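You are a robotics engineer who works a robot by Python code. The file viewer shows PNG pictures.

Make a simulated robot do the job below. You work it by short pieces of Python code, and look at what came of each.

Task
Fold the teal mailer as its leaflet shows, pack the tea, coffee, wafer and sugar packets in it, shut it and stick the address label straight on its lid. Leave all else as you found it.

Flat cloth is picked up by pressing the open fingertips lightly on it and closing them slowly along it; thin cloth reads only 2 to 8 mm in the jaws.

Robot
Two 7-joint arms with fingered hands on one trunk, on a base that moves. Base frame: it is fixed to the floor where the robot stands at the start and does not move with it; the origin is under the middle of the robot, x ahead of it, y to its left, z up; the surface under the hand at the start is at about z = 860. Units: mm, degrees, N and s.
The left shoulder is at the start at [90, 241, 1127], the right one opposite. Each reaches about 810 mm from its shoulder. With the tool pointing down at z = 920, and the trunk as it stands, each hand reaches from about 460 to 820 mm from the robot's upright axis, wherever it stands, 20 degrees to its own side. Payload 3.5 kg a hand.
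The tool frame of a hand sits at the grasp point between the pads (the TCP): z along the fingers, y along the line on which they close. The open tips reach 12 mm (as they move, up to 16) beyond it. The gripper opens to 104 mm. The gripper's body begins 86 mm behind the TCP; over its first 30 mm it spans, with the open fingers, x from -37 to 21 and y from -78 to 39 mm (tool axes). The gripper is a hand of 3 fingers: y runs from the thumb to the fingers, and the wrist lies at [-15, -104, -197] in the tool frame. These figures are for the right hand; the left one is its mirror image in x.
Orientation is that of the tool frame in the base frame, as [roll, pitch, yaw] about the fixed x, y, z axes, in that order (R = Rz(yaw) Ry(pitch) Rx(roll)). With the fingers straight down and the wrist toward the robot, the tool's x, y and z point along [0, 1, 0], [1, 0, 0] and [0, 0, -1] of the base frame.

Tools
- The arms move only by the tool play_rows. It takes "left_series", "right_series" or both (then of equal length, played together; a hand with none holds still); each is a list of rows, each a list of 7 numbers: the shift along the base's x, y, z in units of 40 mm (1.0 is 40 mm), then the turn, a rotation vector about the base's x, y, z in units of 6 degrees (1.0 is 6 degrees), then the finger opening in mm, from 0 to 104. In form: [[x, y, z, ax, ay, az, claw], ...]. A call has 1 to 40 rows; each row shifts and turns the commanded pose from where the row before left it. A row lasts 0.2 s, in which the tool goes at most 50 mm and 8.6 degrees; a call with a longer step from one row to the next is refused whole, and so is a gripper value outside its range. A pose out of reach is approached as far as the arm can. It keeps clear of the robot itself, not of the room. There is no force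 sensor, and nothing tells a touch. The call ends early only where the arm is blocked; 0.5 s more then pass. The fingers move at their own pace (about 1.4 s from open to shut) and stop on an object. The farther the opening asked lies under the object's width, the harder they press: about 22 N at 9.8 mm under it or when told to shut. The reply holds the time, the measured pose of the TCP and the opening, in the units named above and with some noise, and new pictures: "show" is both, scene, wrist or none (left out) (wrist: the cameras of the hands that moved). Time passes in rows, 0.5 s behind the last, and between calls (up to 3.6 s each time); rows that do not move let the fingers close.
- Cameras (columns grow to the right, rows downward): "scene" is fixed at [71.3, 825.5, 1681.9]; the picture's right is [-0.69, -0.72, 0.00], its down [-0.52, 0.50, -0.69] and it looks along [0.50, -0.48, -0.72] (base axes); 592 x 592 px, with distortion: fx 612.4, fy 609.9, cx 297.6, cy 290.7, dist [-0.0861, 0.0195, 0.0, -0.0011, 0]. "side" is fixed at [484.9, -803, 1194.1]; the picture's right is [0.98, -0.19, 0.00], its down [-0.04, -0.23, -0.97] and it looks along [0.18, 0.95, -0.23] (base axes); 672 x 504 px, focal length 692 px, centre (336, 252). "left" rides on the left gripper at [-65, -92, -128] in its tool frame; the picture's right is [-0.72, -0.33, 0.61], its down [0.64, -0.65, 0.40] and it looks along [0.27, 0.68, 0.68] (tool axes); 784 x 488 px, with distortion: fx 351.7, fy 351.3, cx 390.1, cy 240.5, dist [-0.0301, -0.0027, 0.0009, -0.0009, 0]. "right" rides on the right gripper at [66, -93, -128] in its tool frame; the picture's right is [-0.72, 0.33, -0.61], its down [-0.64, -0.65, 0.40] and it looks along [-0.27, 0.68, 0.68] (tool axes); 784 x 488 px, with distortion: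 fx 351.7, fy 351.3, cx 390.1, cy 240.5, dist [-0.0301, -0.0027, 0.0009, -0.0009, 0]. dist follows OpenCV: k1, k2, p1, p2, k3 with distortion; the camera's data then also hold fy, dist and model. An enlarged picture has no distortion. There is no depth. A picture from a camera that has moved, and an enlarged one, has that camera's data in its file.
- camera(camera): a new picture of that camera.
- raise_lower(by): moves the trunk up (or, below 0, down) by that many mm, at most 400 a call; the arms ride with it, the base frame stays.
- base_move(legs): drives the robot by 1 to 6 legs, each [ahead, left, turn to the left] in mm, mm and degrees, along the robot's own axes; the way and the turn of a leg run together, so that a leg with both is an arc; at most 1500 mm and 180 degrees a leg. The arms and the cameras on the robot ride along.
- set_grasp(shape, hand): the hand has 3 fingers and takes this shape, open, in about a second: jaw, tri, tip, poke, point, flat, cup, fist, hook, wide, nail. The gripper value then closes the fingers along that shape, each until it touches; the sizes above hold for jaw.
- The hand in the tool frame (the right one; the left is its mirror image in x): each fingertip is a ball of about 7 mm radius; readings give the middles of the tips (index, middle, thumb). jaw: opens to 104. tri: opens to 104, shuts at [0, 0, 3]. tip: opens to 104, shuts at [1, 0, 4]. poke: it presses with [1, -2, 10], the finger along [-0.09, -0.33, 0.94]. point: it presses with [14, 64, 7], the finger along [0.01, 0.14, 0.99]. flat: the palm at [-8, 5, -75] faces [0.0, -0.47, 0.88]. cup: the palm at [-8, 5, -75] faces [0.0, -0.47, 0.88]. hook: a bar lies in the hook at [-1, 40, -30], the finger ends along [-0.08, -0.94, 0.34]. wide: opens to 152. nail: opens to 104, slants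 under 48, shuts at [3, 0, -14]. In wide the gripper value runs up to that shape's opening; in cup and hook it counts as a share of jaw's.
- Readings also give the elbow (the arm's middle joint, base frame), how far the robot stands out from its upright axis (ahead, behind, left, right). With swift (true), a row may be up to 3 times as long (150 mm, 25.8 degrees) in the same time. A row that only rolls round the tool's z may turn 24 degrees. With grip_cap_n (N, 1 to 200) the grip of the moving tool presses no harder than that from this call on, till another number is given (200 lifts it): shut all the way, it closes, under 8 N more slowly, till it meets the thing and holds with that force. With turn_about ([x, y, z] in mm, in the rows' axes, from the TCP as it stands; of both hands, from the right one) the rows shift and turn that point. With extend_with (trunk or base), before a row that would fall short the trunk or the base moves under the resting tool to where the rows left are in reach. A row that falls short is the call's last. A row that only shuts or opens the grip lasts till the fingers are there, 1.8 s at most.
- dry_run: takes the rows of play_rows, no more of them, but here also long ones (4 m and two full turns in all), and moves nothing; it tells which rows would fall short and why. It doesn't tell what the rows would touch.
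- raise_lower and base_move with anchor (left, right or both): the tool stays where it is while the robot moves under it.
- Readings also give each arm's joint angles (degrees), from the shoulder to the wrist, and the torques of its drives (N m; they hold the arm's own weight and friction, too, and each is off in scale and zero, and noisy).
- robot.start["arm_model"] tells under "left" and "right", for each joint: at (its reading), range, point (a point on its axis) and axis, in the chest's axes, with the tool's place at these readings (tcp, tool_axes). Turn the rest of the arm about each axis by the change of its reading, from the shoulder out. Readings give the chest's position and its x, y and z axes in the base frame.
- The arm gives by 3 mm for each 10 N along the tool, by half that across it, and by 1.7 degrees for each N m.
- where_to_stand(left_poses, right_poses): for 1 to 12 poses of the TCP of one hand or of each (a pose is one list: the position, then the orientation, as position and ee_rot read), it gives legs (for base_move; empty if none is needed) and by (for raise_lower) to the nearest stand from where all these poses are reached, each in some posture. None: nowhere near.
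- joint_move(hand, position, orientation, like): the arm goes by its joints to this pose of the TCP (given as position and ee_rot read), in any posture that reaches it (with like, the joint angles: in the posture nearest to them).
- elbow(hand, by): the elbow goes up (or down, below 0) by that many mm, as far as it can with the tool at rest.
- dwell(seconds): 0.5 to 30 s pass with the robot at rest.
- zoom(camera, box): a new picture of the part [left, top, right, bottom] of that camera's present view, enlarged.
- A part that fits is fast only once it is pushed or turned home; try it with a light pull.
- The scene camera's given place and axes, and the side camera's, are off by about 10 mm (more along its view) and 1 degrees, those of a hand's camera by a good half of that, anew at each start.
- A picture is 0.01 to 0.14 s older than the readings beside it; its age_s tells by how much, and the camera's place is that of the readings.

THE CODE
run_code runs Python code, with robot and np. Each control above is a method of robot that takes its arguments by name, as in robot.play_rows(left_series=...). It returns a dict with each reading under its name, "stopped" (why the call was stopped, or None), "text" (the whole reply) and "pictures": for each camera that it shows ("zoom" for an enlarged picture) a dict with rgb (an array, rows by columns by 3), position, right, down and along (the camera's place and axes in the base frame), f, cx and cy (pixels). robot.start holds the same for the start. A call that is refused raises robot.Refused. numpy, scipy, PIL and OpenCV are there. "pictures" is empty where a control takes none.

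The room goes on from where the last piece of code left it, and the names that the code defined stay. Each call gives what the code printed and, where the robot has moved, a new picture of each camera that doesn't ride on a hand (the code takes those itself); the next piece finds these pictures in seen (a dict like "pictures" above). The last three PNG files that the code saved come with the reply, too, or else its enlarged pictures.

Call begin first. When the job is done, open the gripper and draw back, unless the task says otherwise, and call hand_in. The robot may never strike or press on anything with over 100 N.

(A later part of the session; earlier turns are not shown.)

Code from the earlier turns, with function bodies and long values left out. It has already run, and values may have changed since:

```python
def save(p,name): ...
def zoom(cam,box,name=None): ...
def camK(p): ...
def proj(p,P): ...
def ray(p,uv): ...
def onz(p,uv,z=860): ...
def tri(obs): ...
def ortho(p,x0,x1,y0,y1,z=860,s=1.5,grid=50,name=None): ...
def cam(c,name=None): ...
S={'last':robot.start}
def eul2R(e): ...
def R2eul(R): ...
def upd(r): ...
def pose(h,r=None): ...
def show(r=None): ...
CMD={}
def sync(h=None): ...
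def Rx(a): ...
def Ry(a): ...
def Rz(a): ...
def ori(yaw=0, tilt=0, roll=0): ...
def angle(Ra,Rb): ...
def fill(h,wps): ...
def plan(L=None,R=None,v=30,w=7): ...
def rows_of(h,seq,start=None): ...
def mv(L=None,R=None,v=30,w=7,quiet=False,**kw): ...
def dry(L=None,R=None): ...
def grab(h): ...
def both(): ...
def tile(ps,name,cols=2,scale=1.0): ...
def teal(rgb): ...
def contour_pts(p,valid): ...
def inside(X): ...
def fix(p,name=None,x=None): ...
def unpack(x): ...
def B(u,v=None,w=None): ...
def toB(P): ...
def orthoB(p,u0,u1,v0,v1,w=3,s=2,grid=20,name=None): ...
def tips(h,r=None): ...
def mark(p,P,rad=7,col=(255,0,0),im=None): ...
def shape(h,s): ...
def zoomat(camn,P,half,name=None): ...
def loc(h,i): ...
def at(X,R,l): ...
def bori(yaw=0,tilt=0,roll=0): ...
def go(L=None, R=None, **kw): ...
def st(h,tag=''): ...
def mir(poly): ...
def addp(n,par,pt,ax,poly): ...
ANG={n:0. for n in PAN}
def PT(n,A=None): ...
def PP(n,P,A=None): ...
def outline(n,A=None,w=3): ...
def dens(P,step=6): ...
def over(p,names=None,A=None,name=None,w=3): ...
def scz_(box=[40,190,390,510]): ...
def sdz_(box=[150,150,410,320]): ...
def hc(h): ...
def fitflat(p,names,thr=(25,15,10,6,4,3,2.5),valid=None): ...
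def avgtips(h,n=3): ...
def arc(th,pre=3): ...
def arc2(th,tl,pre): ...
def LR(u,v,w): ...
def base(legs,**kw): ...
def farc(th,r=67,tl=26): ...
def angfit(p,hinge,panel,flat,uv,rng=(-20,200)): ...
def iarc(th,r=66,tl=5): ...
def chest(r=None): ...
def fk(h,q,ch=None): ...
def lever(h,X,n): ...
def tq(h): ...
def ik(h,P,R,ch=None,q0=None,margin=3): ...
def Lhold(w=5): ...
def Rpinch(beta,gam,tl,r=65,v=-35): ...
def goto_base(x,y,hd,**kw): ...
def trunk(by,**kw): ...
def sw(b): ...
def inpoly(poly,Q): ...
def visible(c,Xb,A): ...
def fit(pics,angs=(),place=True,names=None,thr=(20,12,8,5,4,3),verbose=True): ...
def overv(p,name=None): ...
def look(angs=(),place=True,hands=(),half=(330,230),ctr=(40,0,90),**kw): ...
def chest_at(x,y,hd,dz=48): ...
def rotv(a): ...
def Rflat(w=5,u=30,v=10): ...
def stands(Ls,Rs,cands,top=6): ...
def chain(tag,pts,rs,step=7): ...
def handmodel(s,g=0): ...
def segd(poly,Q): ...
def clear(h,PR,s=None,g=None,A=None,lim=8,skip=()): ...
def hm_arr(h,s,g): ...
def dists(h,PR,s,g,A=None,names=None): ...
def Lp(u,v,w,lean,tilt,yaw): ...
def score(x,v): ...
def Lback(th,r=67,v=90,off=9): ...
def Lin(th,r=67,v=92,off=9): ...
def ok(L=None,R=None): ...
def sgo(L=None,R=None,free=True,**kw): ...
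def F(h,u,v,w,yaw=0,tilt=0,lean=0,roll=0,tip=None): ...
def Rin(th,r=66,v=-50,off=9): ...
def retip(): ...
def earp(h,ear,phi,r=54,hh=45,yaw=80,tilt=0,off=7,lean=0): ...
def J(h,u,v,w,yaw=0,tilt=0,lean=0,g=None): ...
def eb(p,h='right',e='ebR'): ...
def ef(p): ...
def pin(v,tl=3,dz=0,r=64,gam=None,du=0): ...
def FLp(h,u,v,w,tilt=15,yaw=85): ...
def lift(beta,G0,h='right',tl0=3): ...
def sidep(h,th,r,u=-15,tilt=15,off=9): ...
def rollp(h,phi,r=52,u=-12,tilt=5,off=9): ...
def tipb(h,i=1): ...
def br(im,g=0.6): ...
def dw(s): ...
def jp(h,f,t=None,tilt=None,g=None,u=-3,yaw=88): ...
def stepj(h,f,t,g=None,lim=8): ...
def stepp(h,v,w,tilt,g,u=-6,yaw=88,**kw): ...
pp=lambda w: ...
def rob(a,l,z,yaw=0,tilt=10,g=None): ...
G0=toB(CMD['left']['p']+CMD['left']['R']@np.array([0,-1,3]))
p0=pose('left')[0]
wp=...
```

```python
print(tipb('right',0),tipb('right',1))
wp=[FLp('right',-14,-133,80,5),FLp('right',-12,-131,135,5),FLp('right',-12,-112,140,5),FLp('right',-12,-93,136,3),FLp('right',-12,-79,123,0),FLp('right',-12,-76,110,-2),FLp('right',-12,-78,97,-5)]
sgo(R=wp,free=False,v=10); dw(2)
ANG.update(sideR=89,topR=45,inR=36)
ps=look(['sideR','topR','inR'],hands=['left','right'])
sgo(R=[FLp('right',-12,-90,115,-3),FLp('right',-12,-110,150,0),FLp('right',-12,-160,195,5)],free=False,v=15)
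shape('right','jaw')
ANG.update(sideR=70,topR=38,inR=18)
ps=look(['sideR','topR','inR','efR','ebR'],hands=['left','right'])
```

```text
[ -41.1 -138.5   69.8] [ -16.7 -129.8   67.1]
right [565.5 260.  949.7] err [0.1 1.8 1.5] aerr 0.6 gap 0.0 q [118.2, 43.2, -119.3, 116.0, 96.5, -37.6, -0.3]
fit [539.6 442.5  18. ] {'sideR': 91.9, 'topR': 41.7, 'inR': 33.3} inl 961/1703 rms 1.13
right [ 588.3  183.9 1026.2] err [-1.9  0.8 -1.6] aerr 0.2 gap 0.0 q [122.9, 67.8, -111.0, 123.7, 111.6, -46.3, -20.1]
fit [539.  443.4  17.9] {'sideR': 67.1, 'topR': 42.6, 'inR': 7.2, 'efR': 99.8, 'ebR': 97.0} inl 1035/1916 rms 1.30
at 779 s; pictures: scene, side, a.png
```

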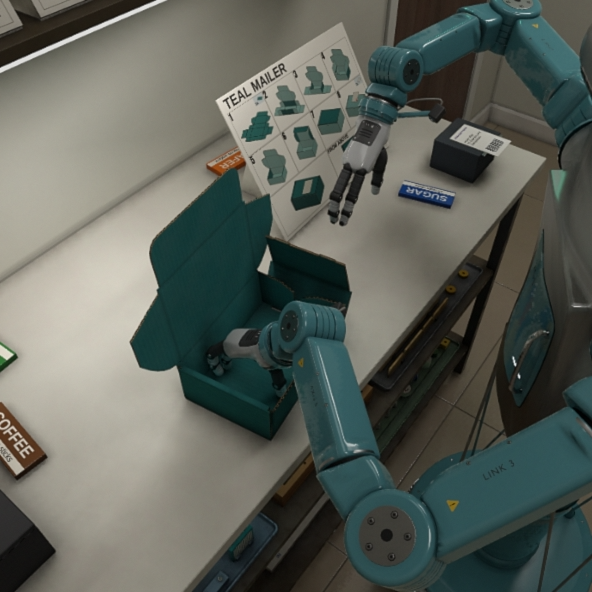

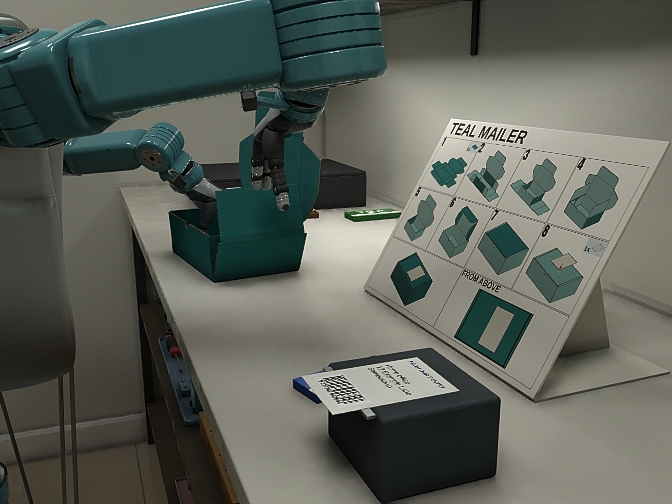

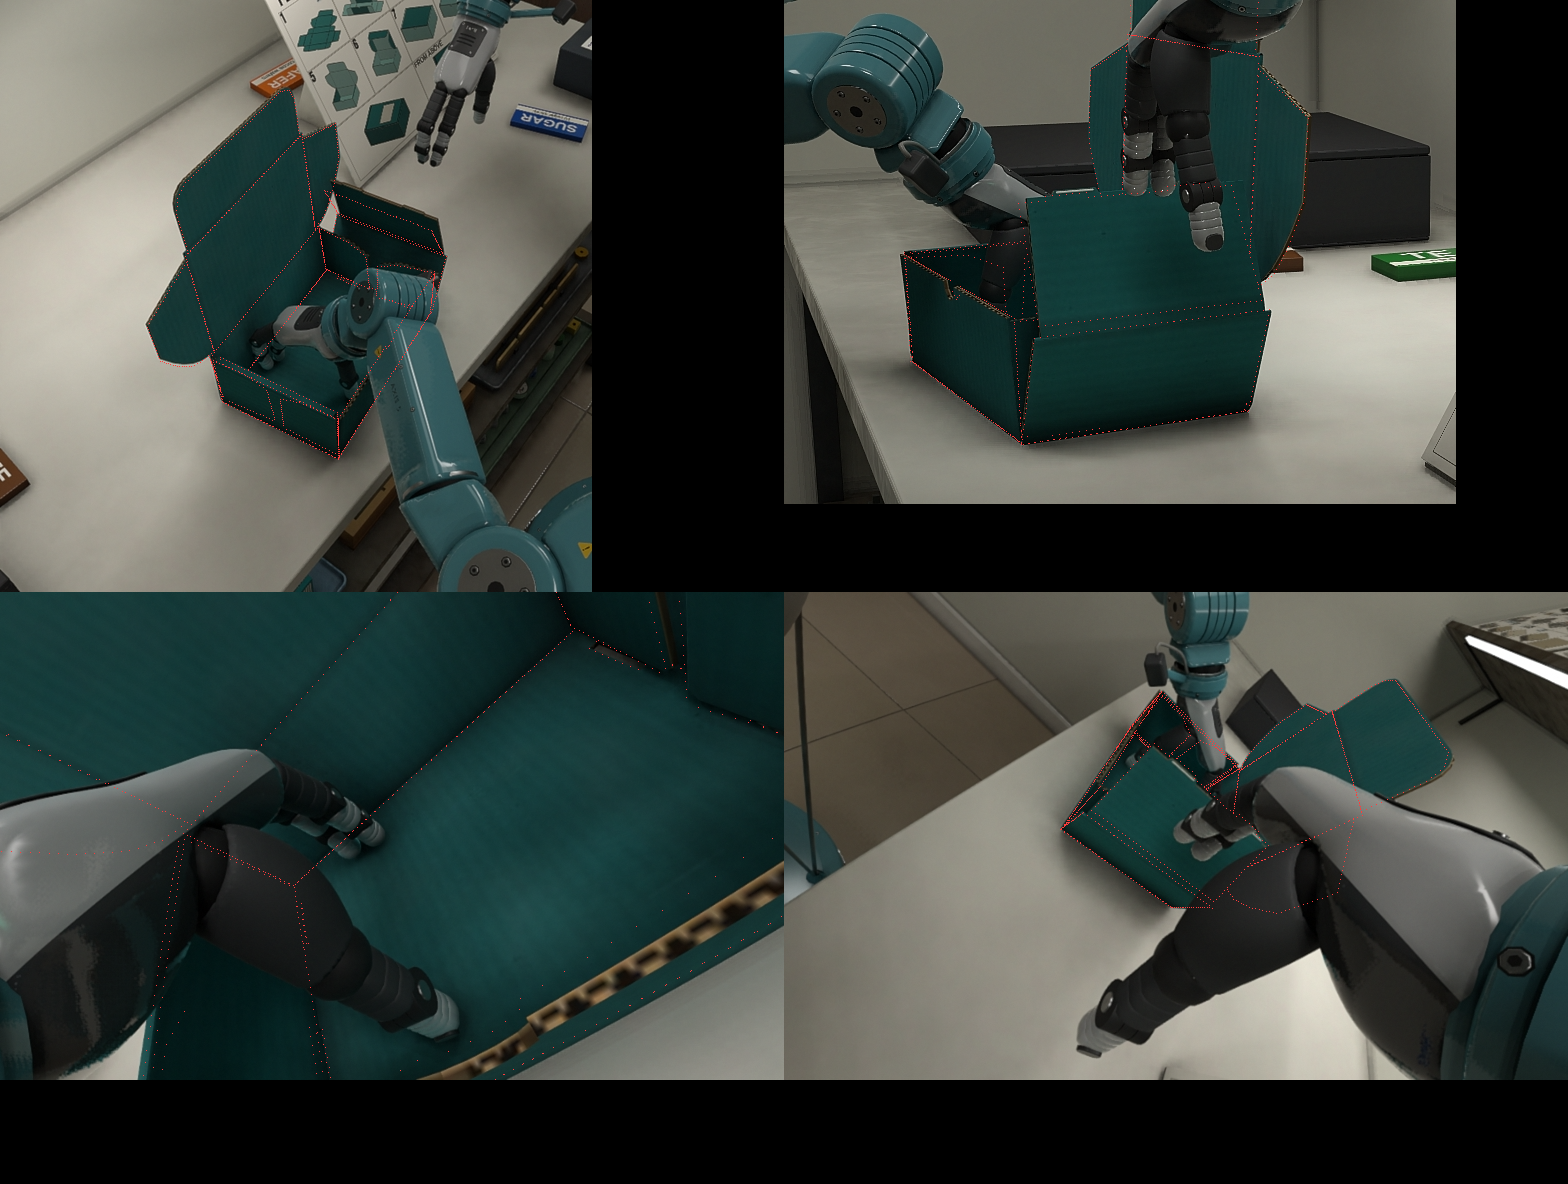

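```python
h='right'
sgo(R=[jp(h,(185,175),tilt=18,g=90),jp(h,(152,140),tilt=20,g=90)],v=20)
sgo(R=[jp(h,(133,128),tilt=20,g=90),jp(h,(104,124),tilt=20,g=90),jp(h,(85,116),tilt=20,g=90),jp(h,(73,104),tilt=22,g=90)],free=False,v=8)
sgo(R=[jp(h,(70,97.5),(131,72))],free=False,v=4)
for f,t in [((68.5,90),(130,69)),((68,83),(130,65)),((68,76),(129.5,62)),((68,71),(129,60)),((69.5,66),(129,57)),((71.5,61),(128.5,54)),((74,56.5),(128,52))]:
    if not stepj(h,f,t): break
ANG.update(sideR=90,topR=72,inR=56)
ps=look(['sideR','topR','inR','front','back'],hands=['left','right'])
```

```text
right [593.7 250.1 987.3] err [-0.5  1.1  0.6] aerr 0.3 gap 89.7 q [108.1, 62.2, -109.4, 115.8, 124.5, -27.1, -42.6]
right [571.3 325.1 951.6] err [1.5 0.5 2.6] aerr 0.1 gap 90.1 q [102.9, 47.0, -112.2, 109.1, 119.1, -14.8, -36.6]
right [565.2 344.5 952.1] err [ 1.3 -0.4  2.7] aerr 0.5 gap 50.3 q [103.8, 43.1, -113.3, 107.4, 117.8, -12.7, -33.3]
(68.5, 90) err [-0.1 -1.5  2.4] g 51.1 50.2 [[-11.8, -69.0, 91.8], [5.4, -69.5, 91.9], [-8.1, -130.7, 72.6]]
(68, 83) err [-0.  -2.1  2.3] g 51.1 51.3 [[-11.7, -68.9, 85.0], [6.1, -68.0, 86.0], [-8.1, -131.3, 68.1]]
(68, 76) err [ 0.7 -1.6  2.1] g 48.1 45.6 [[-10.5, -71.2, 77.2], [6.8, -69.1, 78.1], [-7.9, -128.0, 65.5]]
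(68, 71) err [1.1 0.3 1.9] g 48.1 48.8 [[-10.0, -67.1, 72.6], [6.0, -67.9, 72.9], [-6.7, -129.4, 62.9]]
(69.5, 66) err [1.  0.5 2.3] g 48.1 47.9 [[-10.1, -67.5, 68.2], [5.9, -68.3, 68.5], [-6.8, -130.0, 60.1]]
(71.5, 61) err [ 1.2 -0.4  2.4] g 42.4 43.8 [[-10.5, -71.5, 63.1], [7.0, -70.7, 64.1], [-6.4, -126.7, 58.6]]
(74, 56.5) err [-0.6 -0.2  1.5] g 39.2 38.1 [[-12.4, -76.0, 57.7], [4.8, -74.1, 58.2], [-8.1, -126.9, 54.5]]
fit [539.  442.6  17.9] {'sideR': 89.6, 'topR': 87.4, 'inR': 41.1, 'front': 88.4, 'back': 85.0} inl 877/1713 rms 1.21
at 791 s; pictures: scene, side, a.png
```

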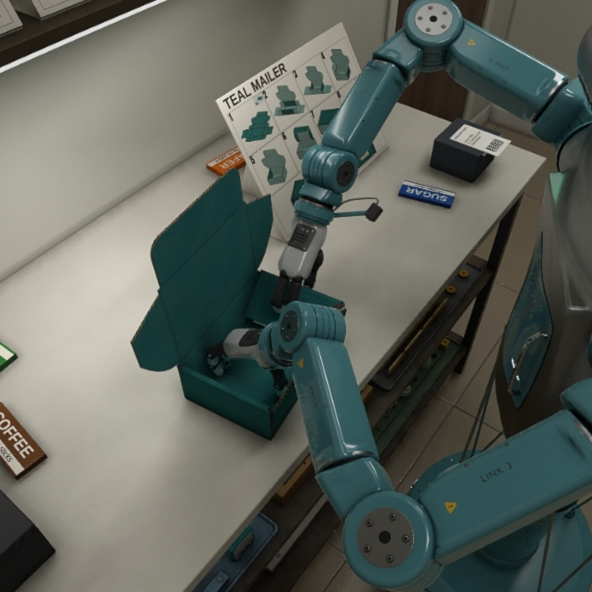

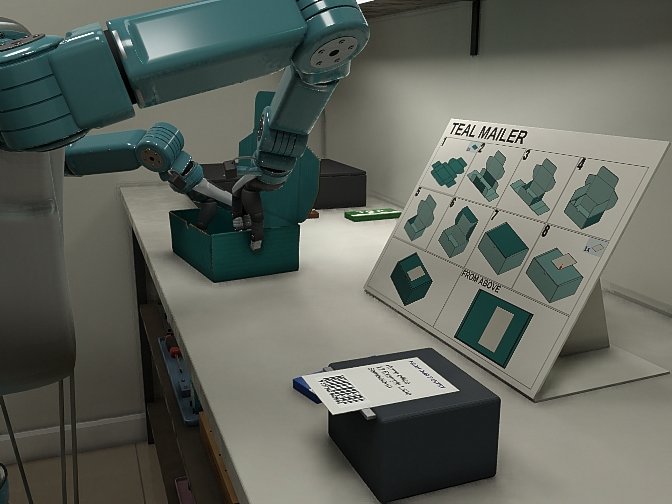

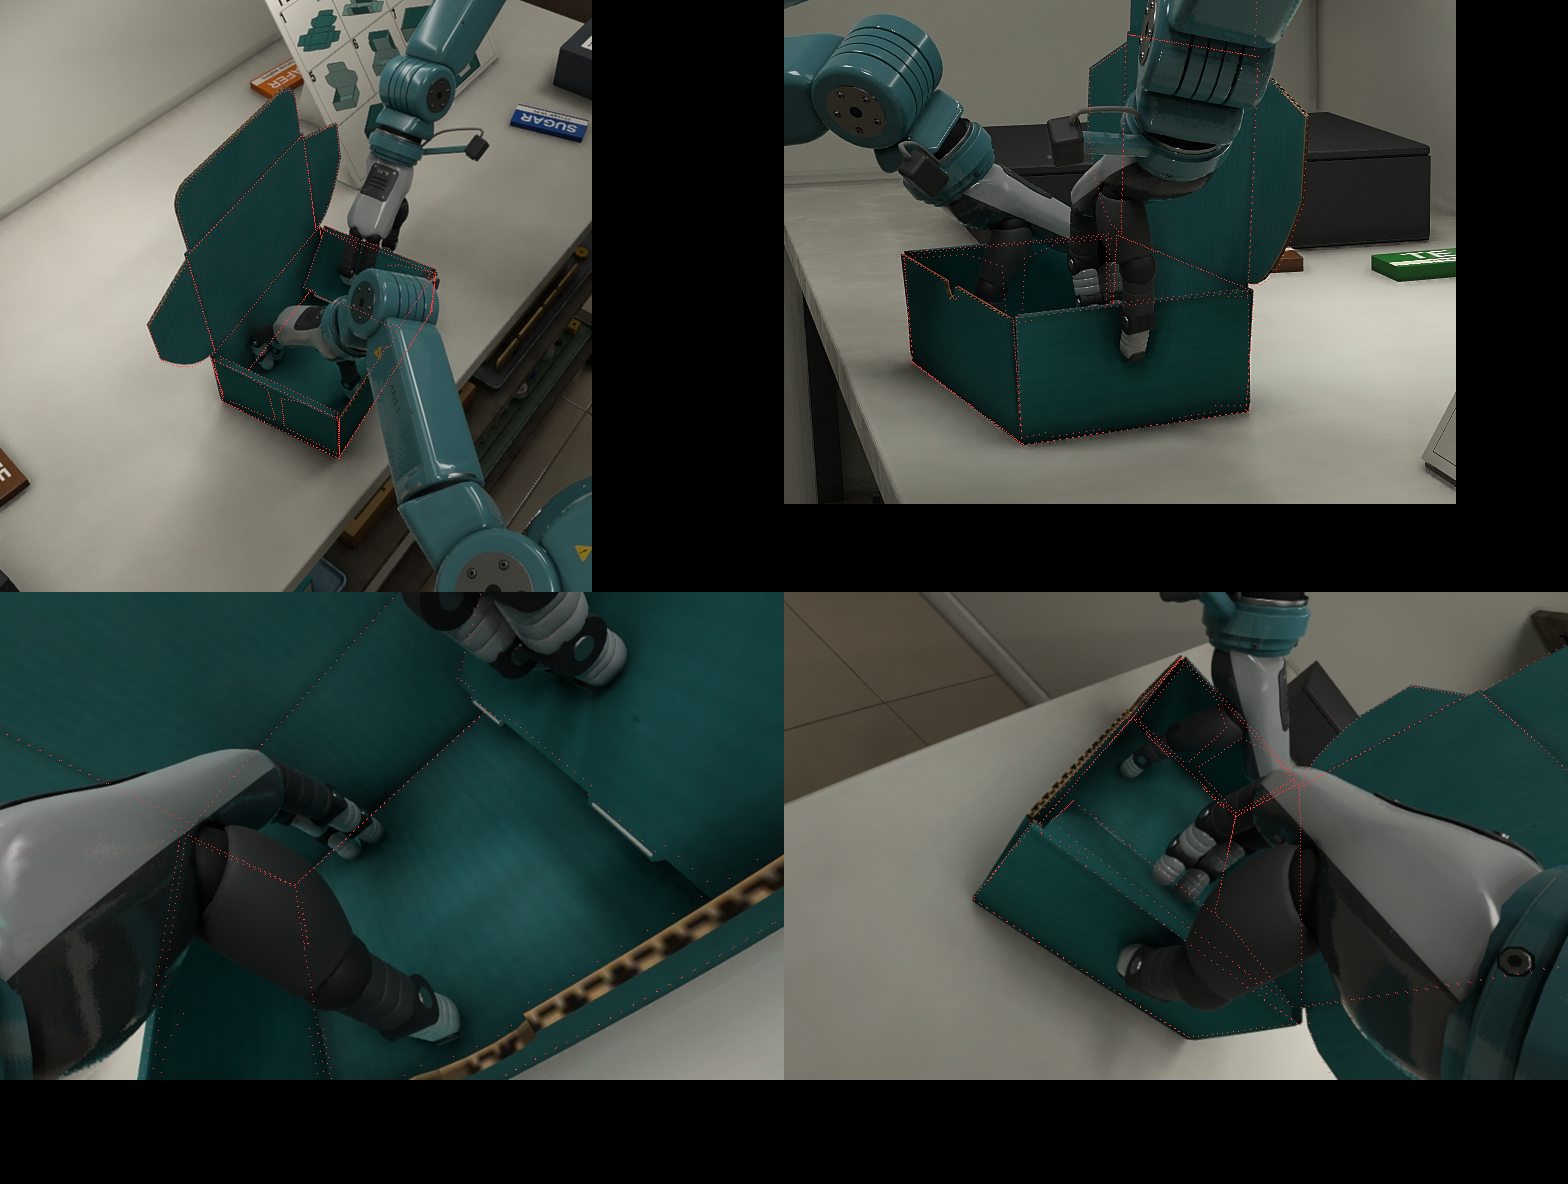

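```python
for f,t in [((77,52),(128,49)),((81,48),(127.5,46)),((85,45),(127.5,44)),((89,43),(127.5,42.5)),((93,42),(127,42))]:
    if not stepj(h,f,t): break
for v,w,tl,g in [(111,46.5,0,13),(112,47,3,8),(113,48,7,2),(113,48,11,2)]:
    r=stepp(h,v,w,tl,g); dw(0.5)
    if S['last']['right_finger_gap']<12: break
p=fix(zoom('left',[484,0,784,260]),'left'); q=hc('right'); tile([br(p['rgb']),br(q['rgb'])],'b.png')
```

```text
(77, 52) err [0.3 1.1 3.1] g 36.1 37.0 [[-11.1, -74.6, 55.4], [5.7, -74.7, 55.4], [-6.5, -125.5, 52.0]]
(81, 48) err [-0.5 -1.4  2. ] g 31.5 33.3 [[-12.3, -80.2, 50.0], [5.6, -80.1, 49.4], [-7.3, -126.0, 48.8]]
(85, 45) err [ 0.8 -0.8  1.3] g 27.5 28.6 [[-10.6, -87.7, 47.1], [6.1, -86.7, 46.9], [-6.2, -124.8, 47.3]]
(89, 43) err [ 1.2 -0.3  3.5] g 23.5 24.0 [[-10.5, -91.0, 45.9], [6.4, -91.1, 47.1], [-6.0, -124.5, 47.6]]
(93, 42) err [0.8 0.4 2.5] g 19.0 21.3 [[-11.0, -92.7, 45.3], [6.2, -92.9, 44.8], [-6.5, -125.2, 45.9]]
(111, 46.5, 0, 13) err [1.2 1.  1.7] aerr 0.5 17.4 [[-10.1, -93.4, 44.0], [6.9, -93.5, 44.5], [-5.4, -125.1, 45.2]]
(112, 47, 3, 8) err [0.8 0.2 2. ] aerr 0.4 16.3 [[-11.7, -97.0, 45.0], [6.1, -96.4, 46.3], [-7.3, -125.8, 45.5]]
(113, 48, 7, 2) err [ 1.1 -0.9 -0.1] aerr 0.7 16.3 [[-9.3, -97.9, 45.8], [6.3, -98.3, 46.2], [-5.4, -126.4, 44.6]]
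(113, 48, 11, 2) err [ 2.2 -1.9  0.5] aerr 0.8 16.3 [[-8.4, -99.6, 46.8], [7.4, -99.2, 47.9], [-4.0, -126.1, 44.2]]
at 802 s; pictures: scene, side, b.png
```

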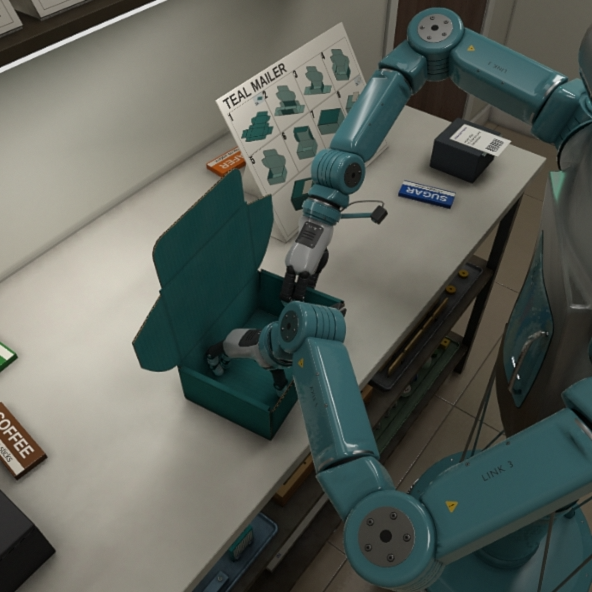

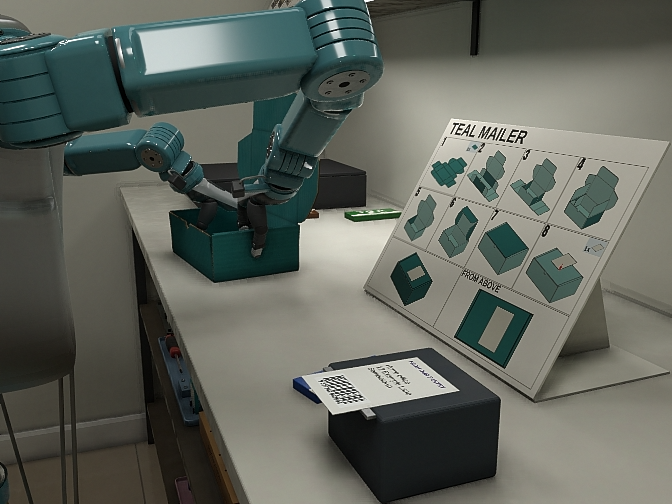

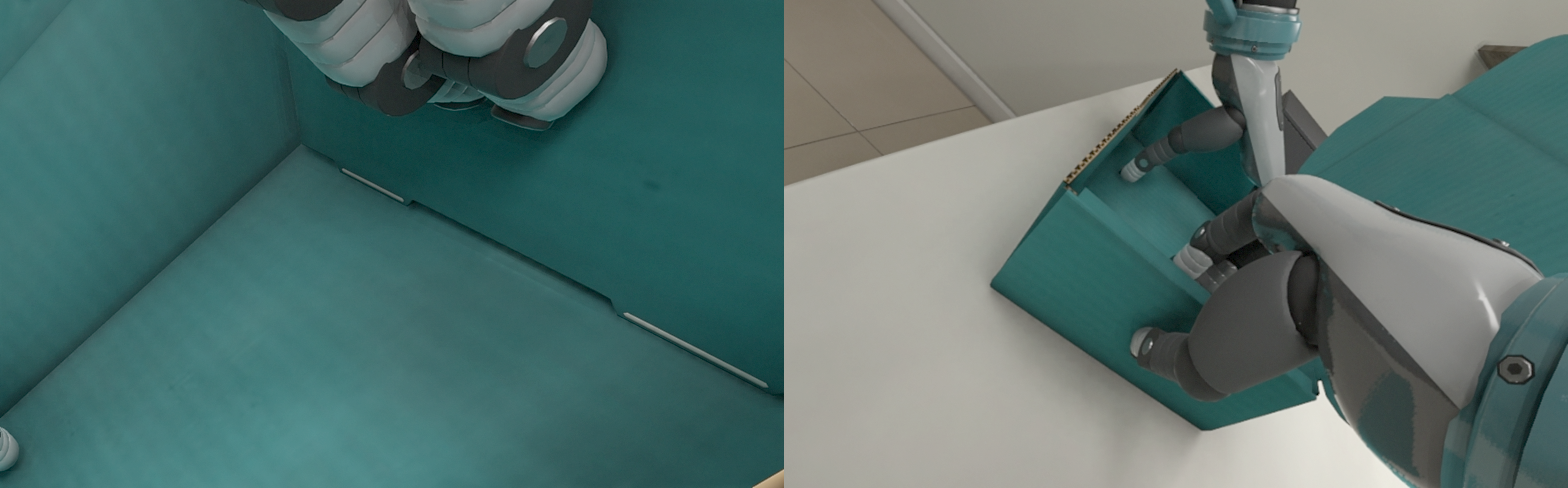

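```python
print(toB(onz(p,[372,186],864)),toB(onz(p,[695,352],864)))
stepp(h,113,50,14,0,grip_cap_n=32); dw(0.8); print(S['last']['right_finger_gap'])
if S['last']['right_finger_gap']>12:
    stepp(h,113,51,18,0); dw(0.8); print(S['last']['right_finger_gap'])
p=fix(zoom('left',[554,0,784,200]),'left'); q=hc('right'); tile([br(p['rgb']),br(q['rgb'])],'b.png')
```

```text
[[ 41.5 -93.2   3. ]] [[-41.4 -93.    3. ]]
(113, 50, 14, 0) err [ 0.6 -0.1 -1.5] aerr 0.6 14.7 [[-11.2, -99.9, 48.4], [5.9, -101.5, 48.8], [-5.7, -124.1, 43.6]]
14.1
(113, 51, 18, 0) err [ 0.8 -0.3 -1.4] aerr 0.5 13.4 [[-12.0, -102.2, 50.6], [6.0, -101.8, 50.4], [-5.1, -122.3, 44.9]]
13.3
at 807 s; pictures: scene, side, b.png
```

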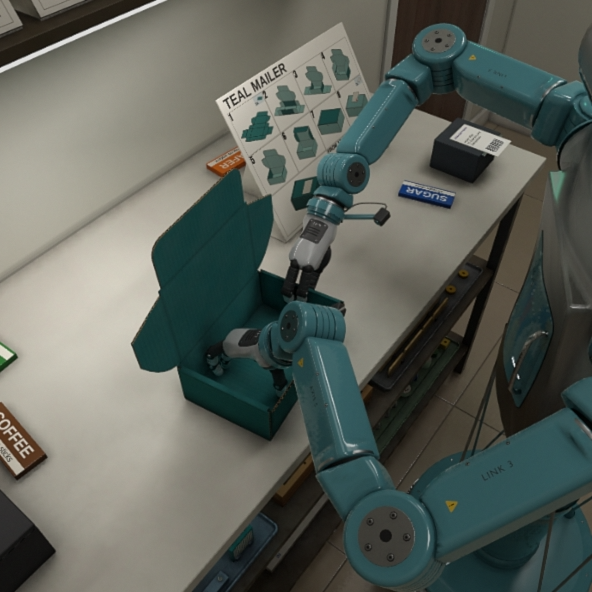

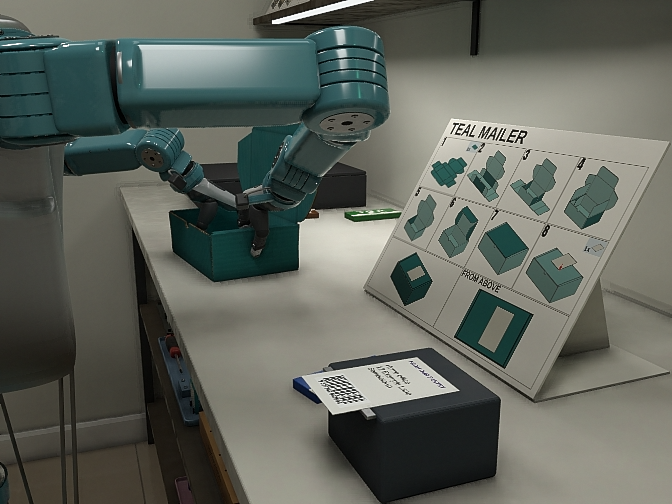

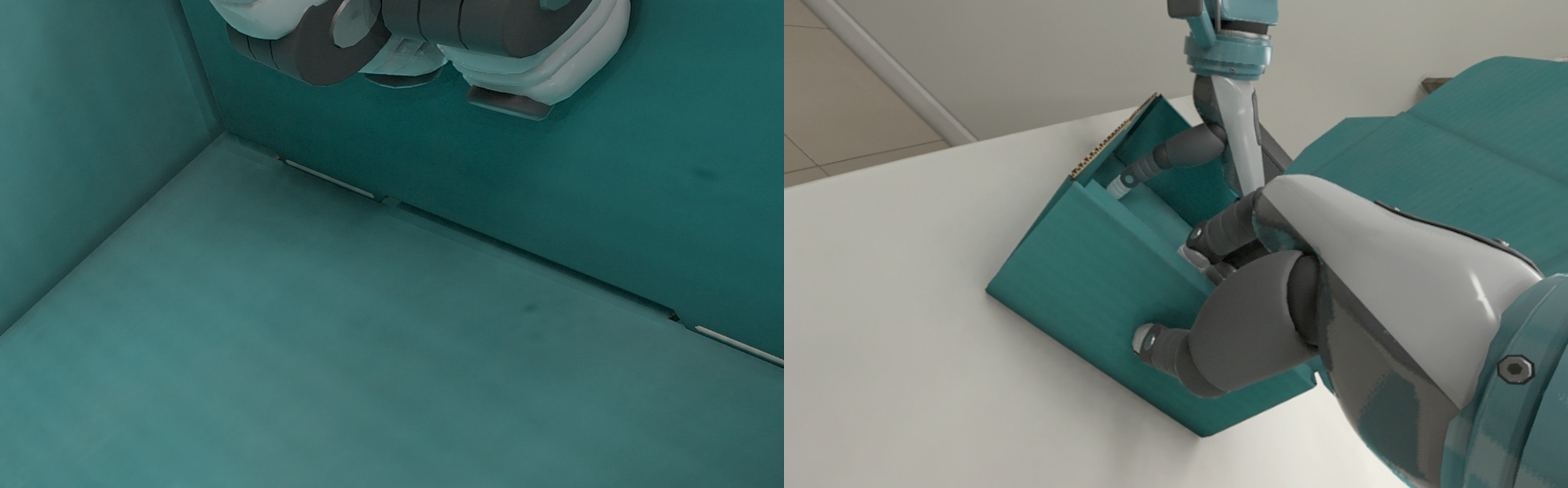

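```python
for v,w,tl,g in [(113,48,12,0),(113,47,6,0),(113,46,0,0),(113,45,-3,0)]: stepp(h,v,w,tl,g)
a0=fix(zoom('left',[554,0,784,200]),'left')
stepp(h,113,47,0,20); stepp(h,113,47,0,45,grip_cap_n=200); dw(0.8)
sgo(R=[(B(-6,-116,115),bori(88,6),45)],free=False,v=15)
a1=fix(zoom('left',[554,0,784,200]),'left')
ANG.update(sideR=89,topR=90,inR=90,efR=90,ebR=90)
ps=look(['sideR','front','back','lid'],hands=['left','right'])
tile([br(a0['rgb']),br(a1['rgb'])],'b.png')
```

```text
(113, 48, 12, 0) err [ 0.2 -0.9  0.9] aerr 0.3 10.6 [[-12.5, -105.0, 48.9], [6.3, -104.4, 49.3], [-5.7, -123.3, 45.1]]
(113, 47, 6, 0) err [ 0.1 -0.6  1.5] aerr 0.2 10.3 [[-12.6, -104.7, 47.6], [6.2, -104.2, 47.9], [-5.8, -123.4, 45.7]]
(113, 46, 0, 0) err [-0.3  0.5  2. ] aerr 0.3 10.3 [[-13.2, -104.1, 46.0], [6.6, -103.0, 46.2], [-6.2, -122.5, 46.2]]
(113, 45, -3, 0) err [-0.3  0.6  2.6] aerr 0.4 10.3 [[-13.2, -104.1, 45.3], [6.5, -103.0, 45.4], [-6.3, -122.5, 46.3]]
(113, 47, 0, 20) err [ 1.  -1.3  1.8] aerr 0.4 16.4 [[-10.7, -102.7, 46.2], [7.8, -103.9, 47.0], [-4.8, -128.7, 46.6]]
(113, 47, 0, 45) err [ 1.  -1.2  1.8] aerr 0.4 42.5 [[-9.7, -84.7, 45.6], [7.2, -85.6, 45.5], [-5.8, -143.5, 46.2]]
right [570.7 328.8 976.6] err [ 1.7 -1.6  0.6] aerr 0.3 gap 42.5 q [120.2, 35.8, -120.7, 106.1, 114.7, -26.8, -16.7]
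fit [541.2 442.3  18.2] {'sideR': 105.4, 'front': 86.6, 'back': 86.2, 'lid': 1.3} inl 841/1825 rms 1.26
at 815 s; pictures: scene, side, a.png, b.png
```

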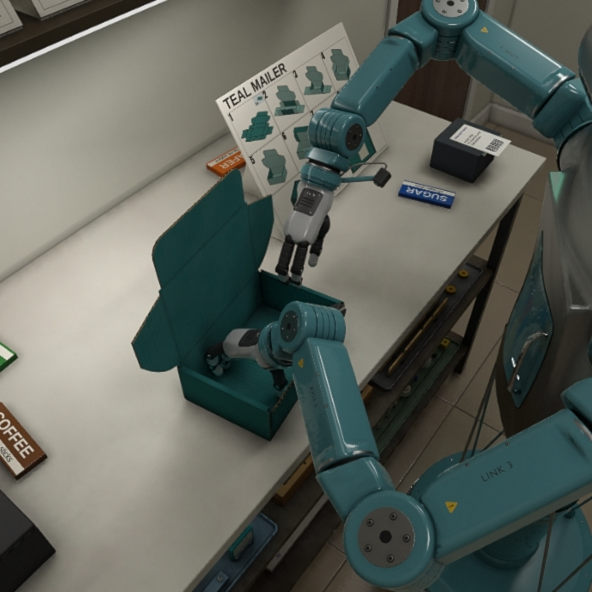

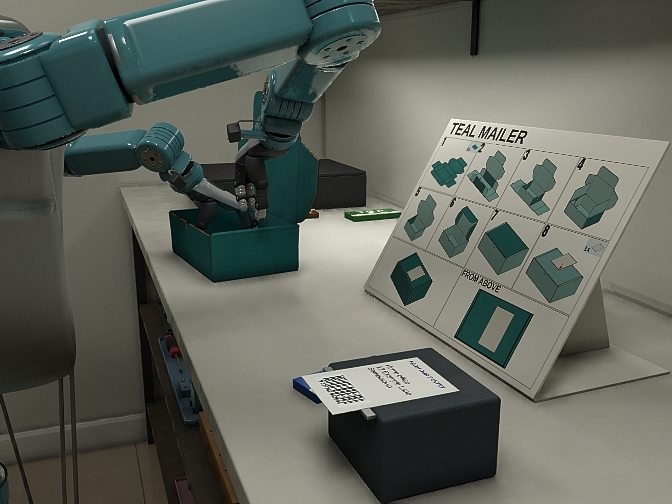

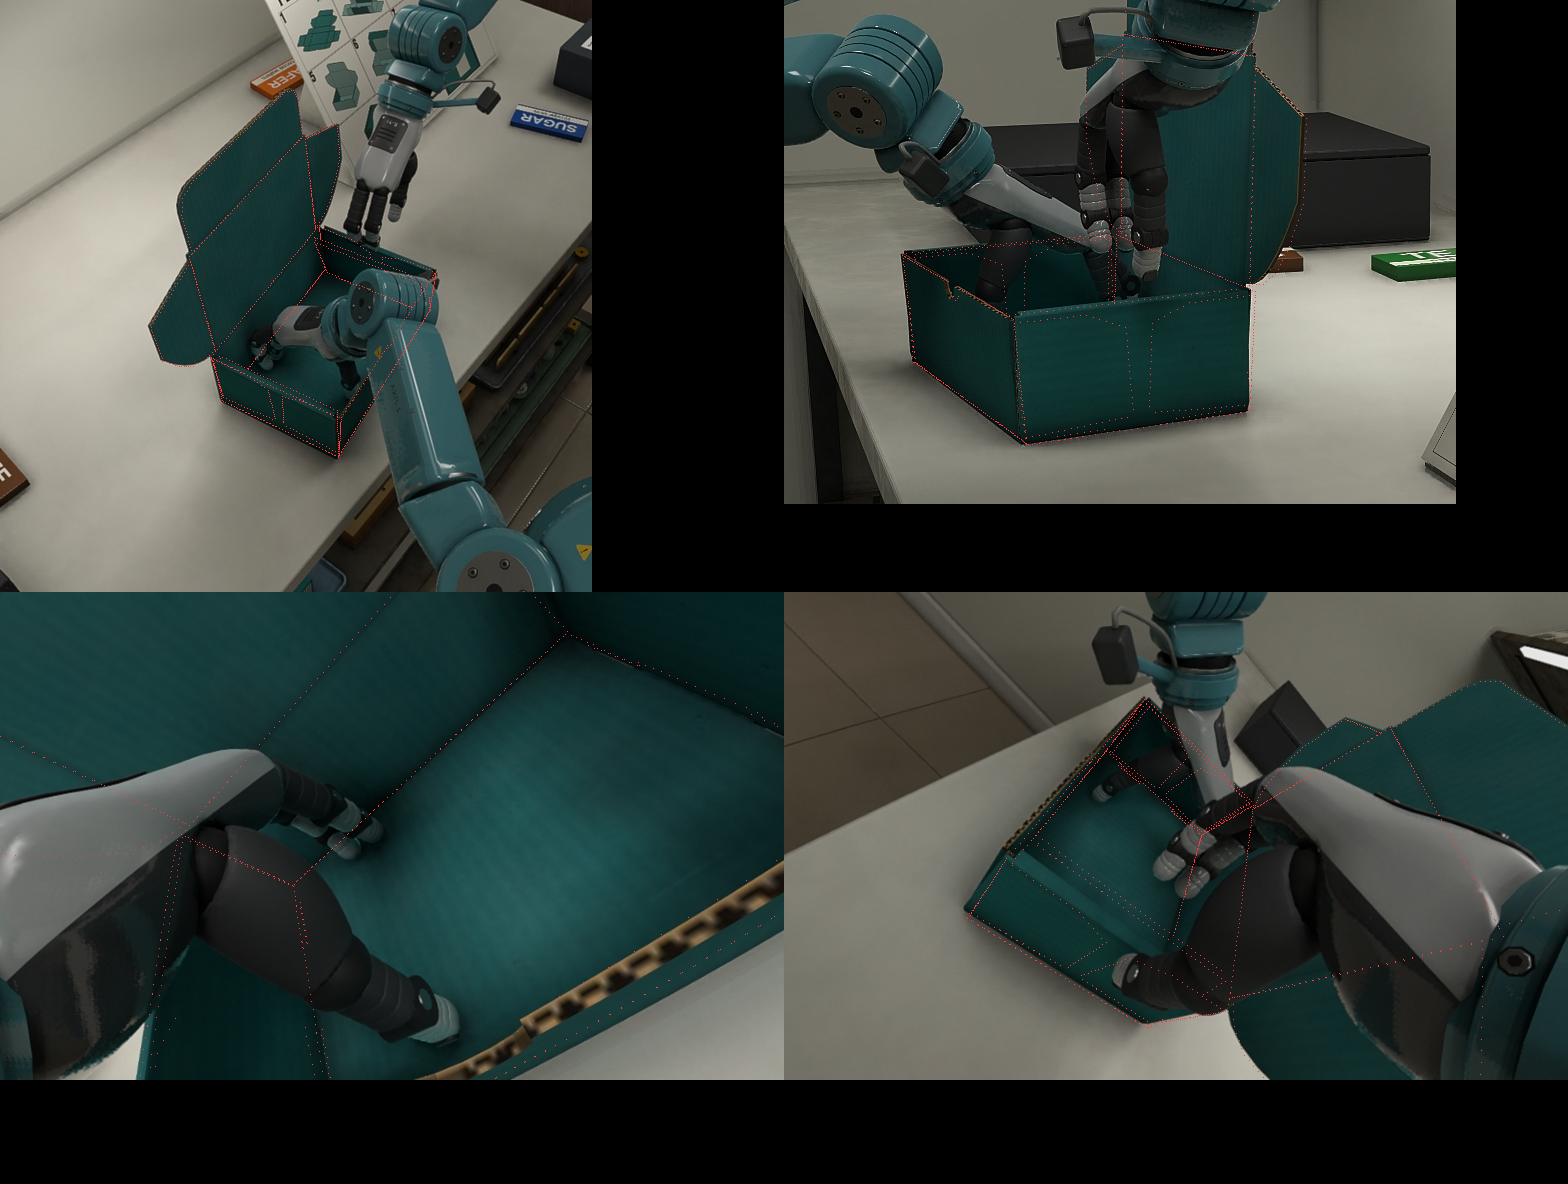

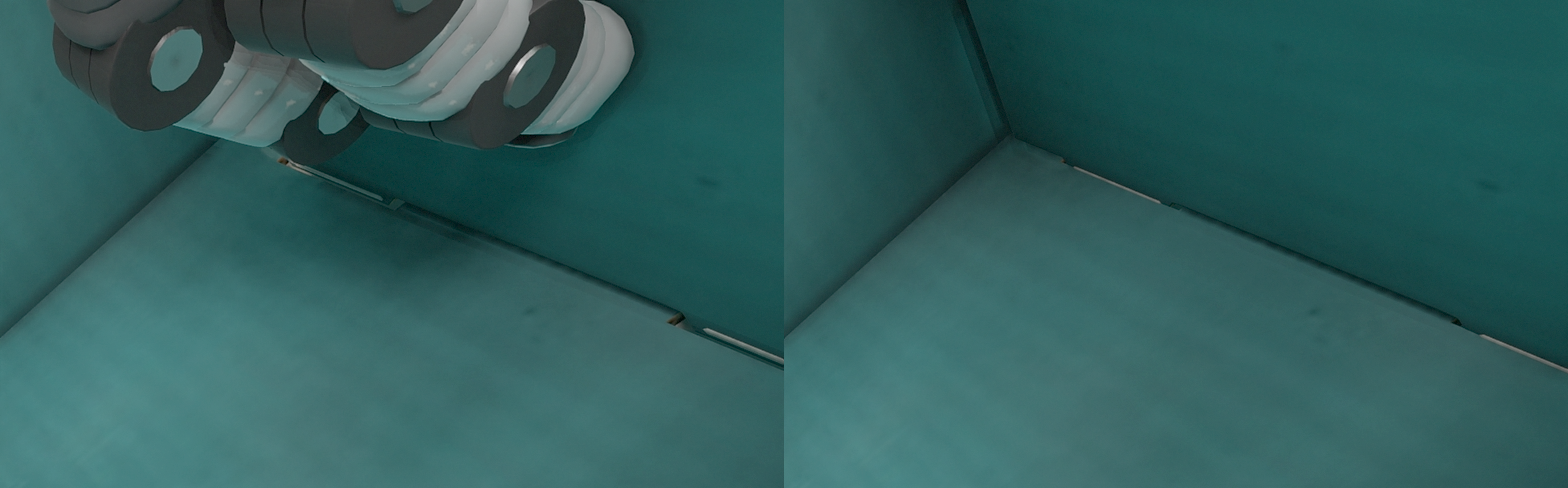

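```python
ANG.update(sideR=89,front=88,back=86,lid=0.5)
fit(ps,['lid'],True)
b0=fix(zoom('left',[580,30,670,100]),'left')
pp=lambda w: jp('right',(114.5,w),tilt=5,g=40,u=0)
sgo(R=[pp(115),pp(96)],v=15)
for w in (90,86,83,80.5):
    mv(R=[pp(w)],v=4,quiet=True); print(w,tipb('right',0),tipb('right',1),S['last']['right_finger_gap'])
dw(1.5)
b1=fix(zoom('left',[580,30,670,100]),'left')
mv(R=[pp(120)],v=15,quiet=True)
b2=fix(zoom('left',[580,30,670,100]),'left'); b3=fix(zoom('left',[694,90,784,160]),'left')
tile([br(b['rgb']) for b in (b0,b1,b2,b3)],'b.png')
```

```text
fit [538.4 443.3  17.9] {'lid': 1.0} inl 827/1846 rms 1.26
right [577.9 307.9 960. ] err [-0.8  0.4  1.7] aerr 0.2 gap 40.1 q [118.1, 39.1, -122.1, 107.5, 113.5, -26.1, -19.2]
90 [  -7.3 -113.6   89.8] [   8.3 -113.9   89.4] 40.1
86 [  -7.3 -112.6   86.8] [   7.7 -113.7   88.1] 40.4
83 [  -6.9 -112.2   88.8] [   8.1 -113.5   90.2] 40.4
80.5 [  -6.7 -111.8   89.1] [   8.2 -113.    90.5] 40.5
at 822 s; pictures: scene, side, b.png
```

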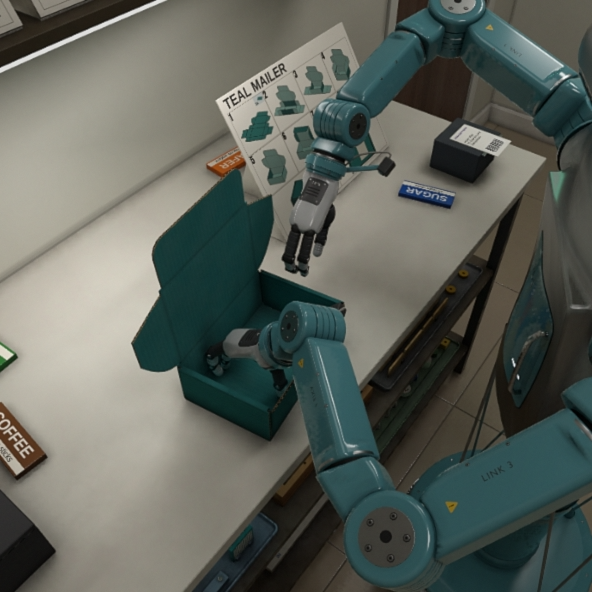

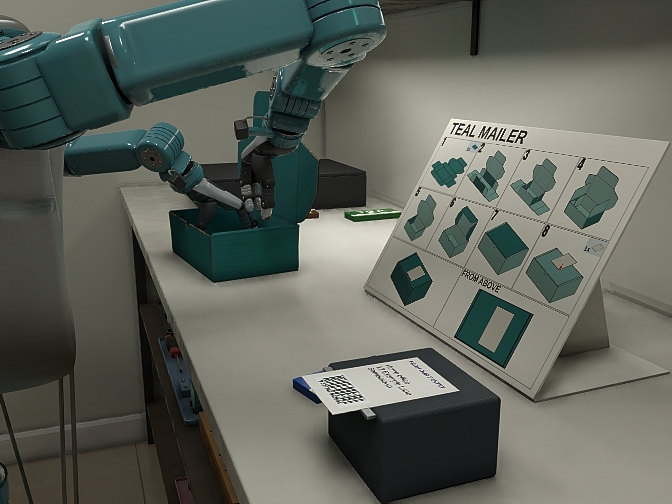

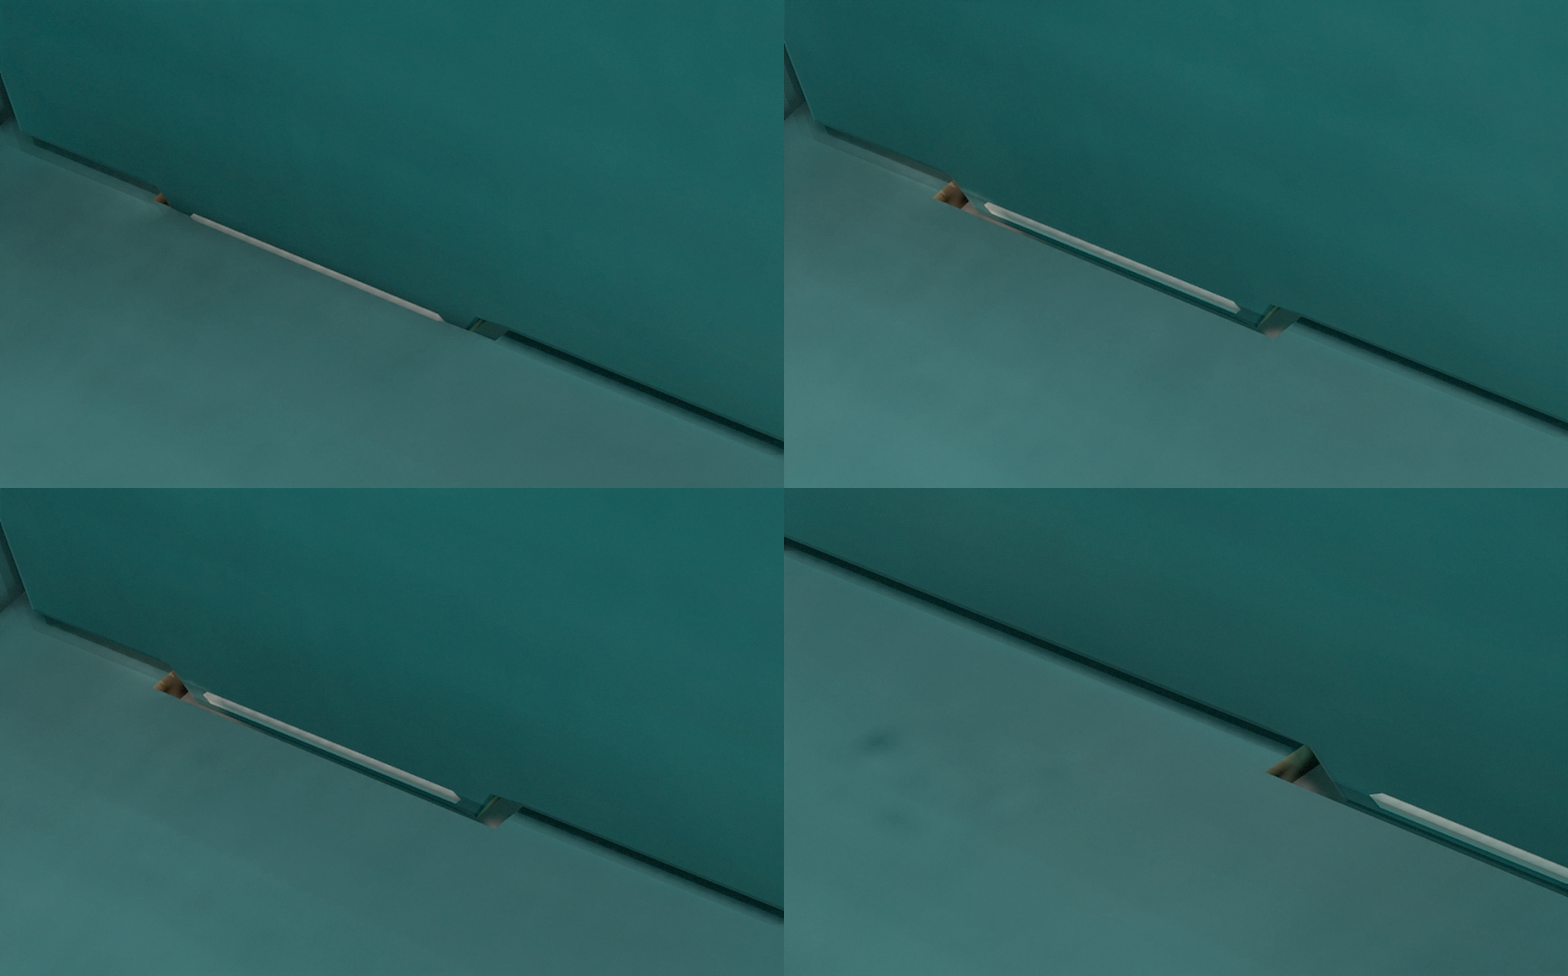

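```python
c0=CMD['left']
mv(L=[(c0['p']+[0,0,16],c0['R'],c0['g'])],v=4); dw(1)
b4=zoomat('left',B(40,-110,3),45); b5=zoomat('left',B(-40,-110,3),45)
b6=zoomat('right',B(-40,110,3),45); b7=hc('right')
tile([br(b['rgb']) for b in (b4,b5,b6,b7)],'b.png')
```

```text
left [527.5 482.9 881.7] err [ 0.8 -0.9  2.2] aerr 0.2 gap 90.6 q [68.2, 33.3, -70.2, 105.8, 37.3, -74.9, 53.0]
at 824 s; pictures: scene, side, b.png
```

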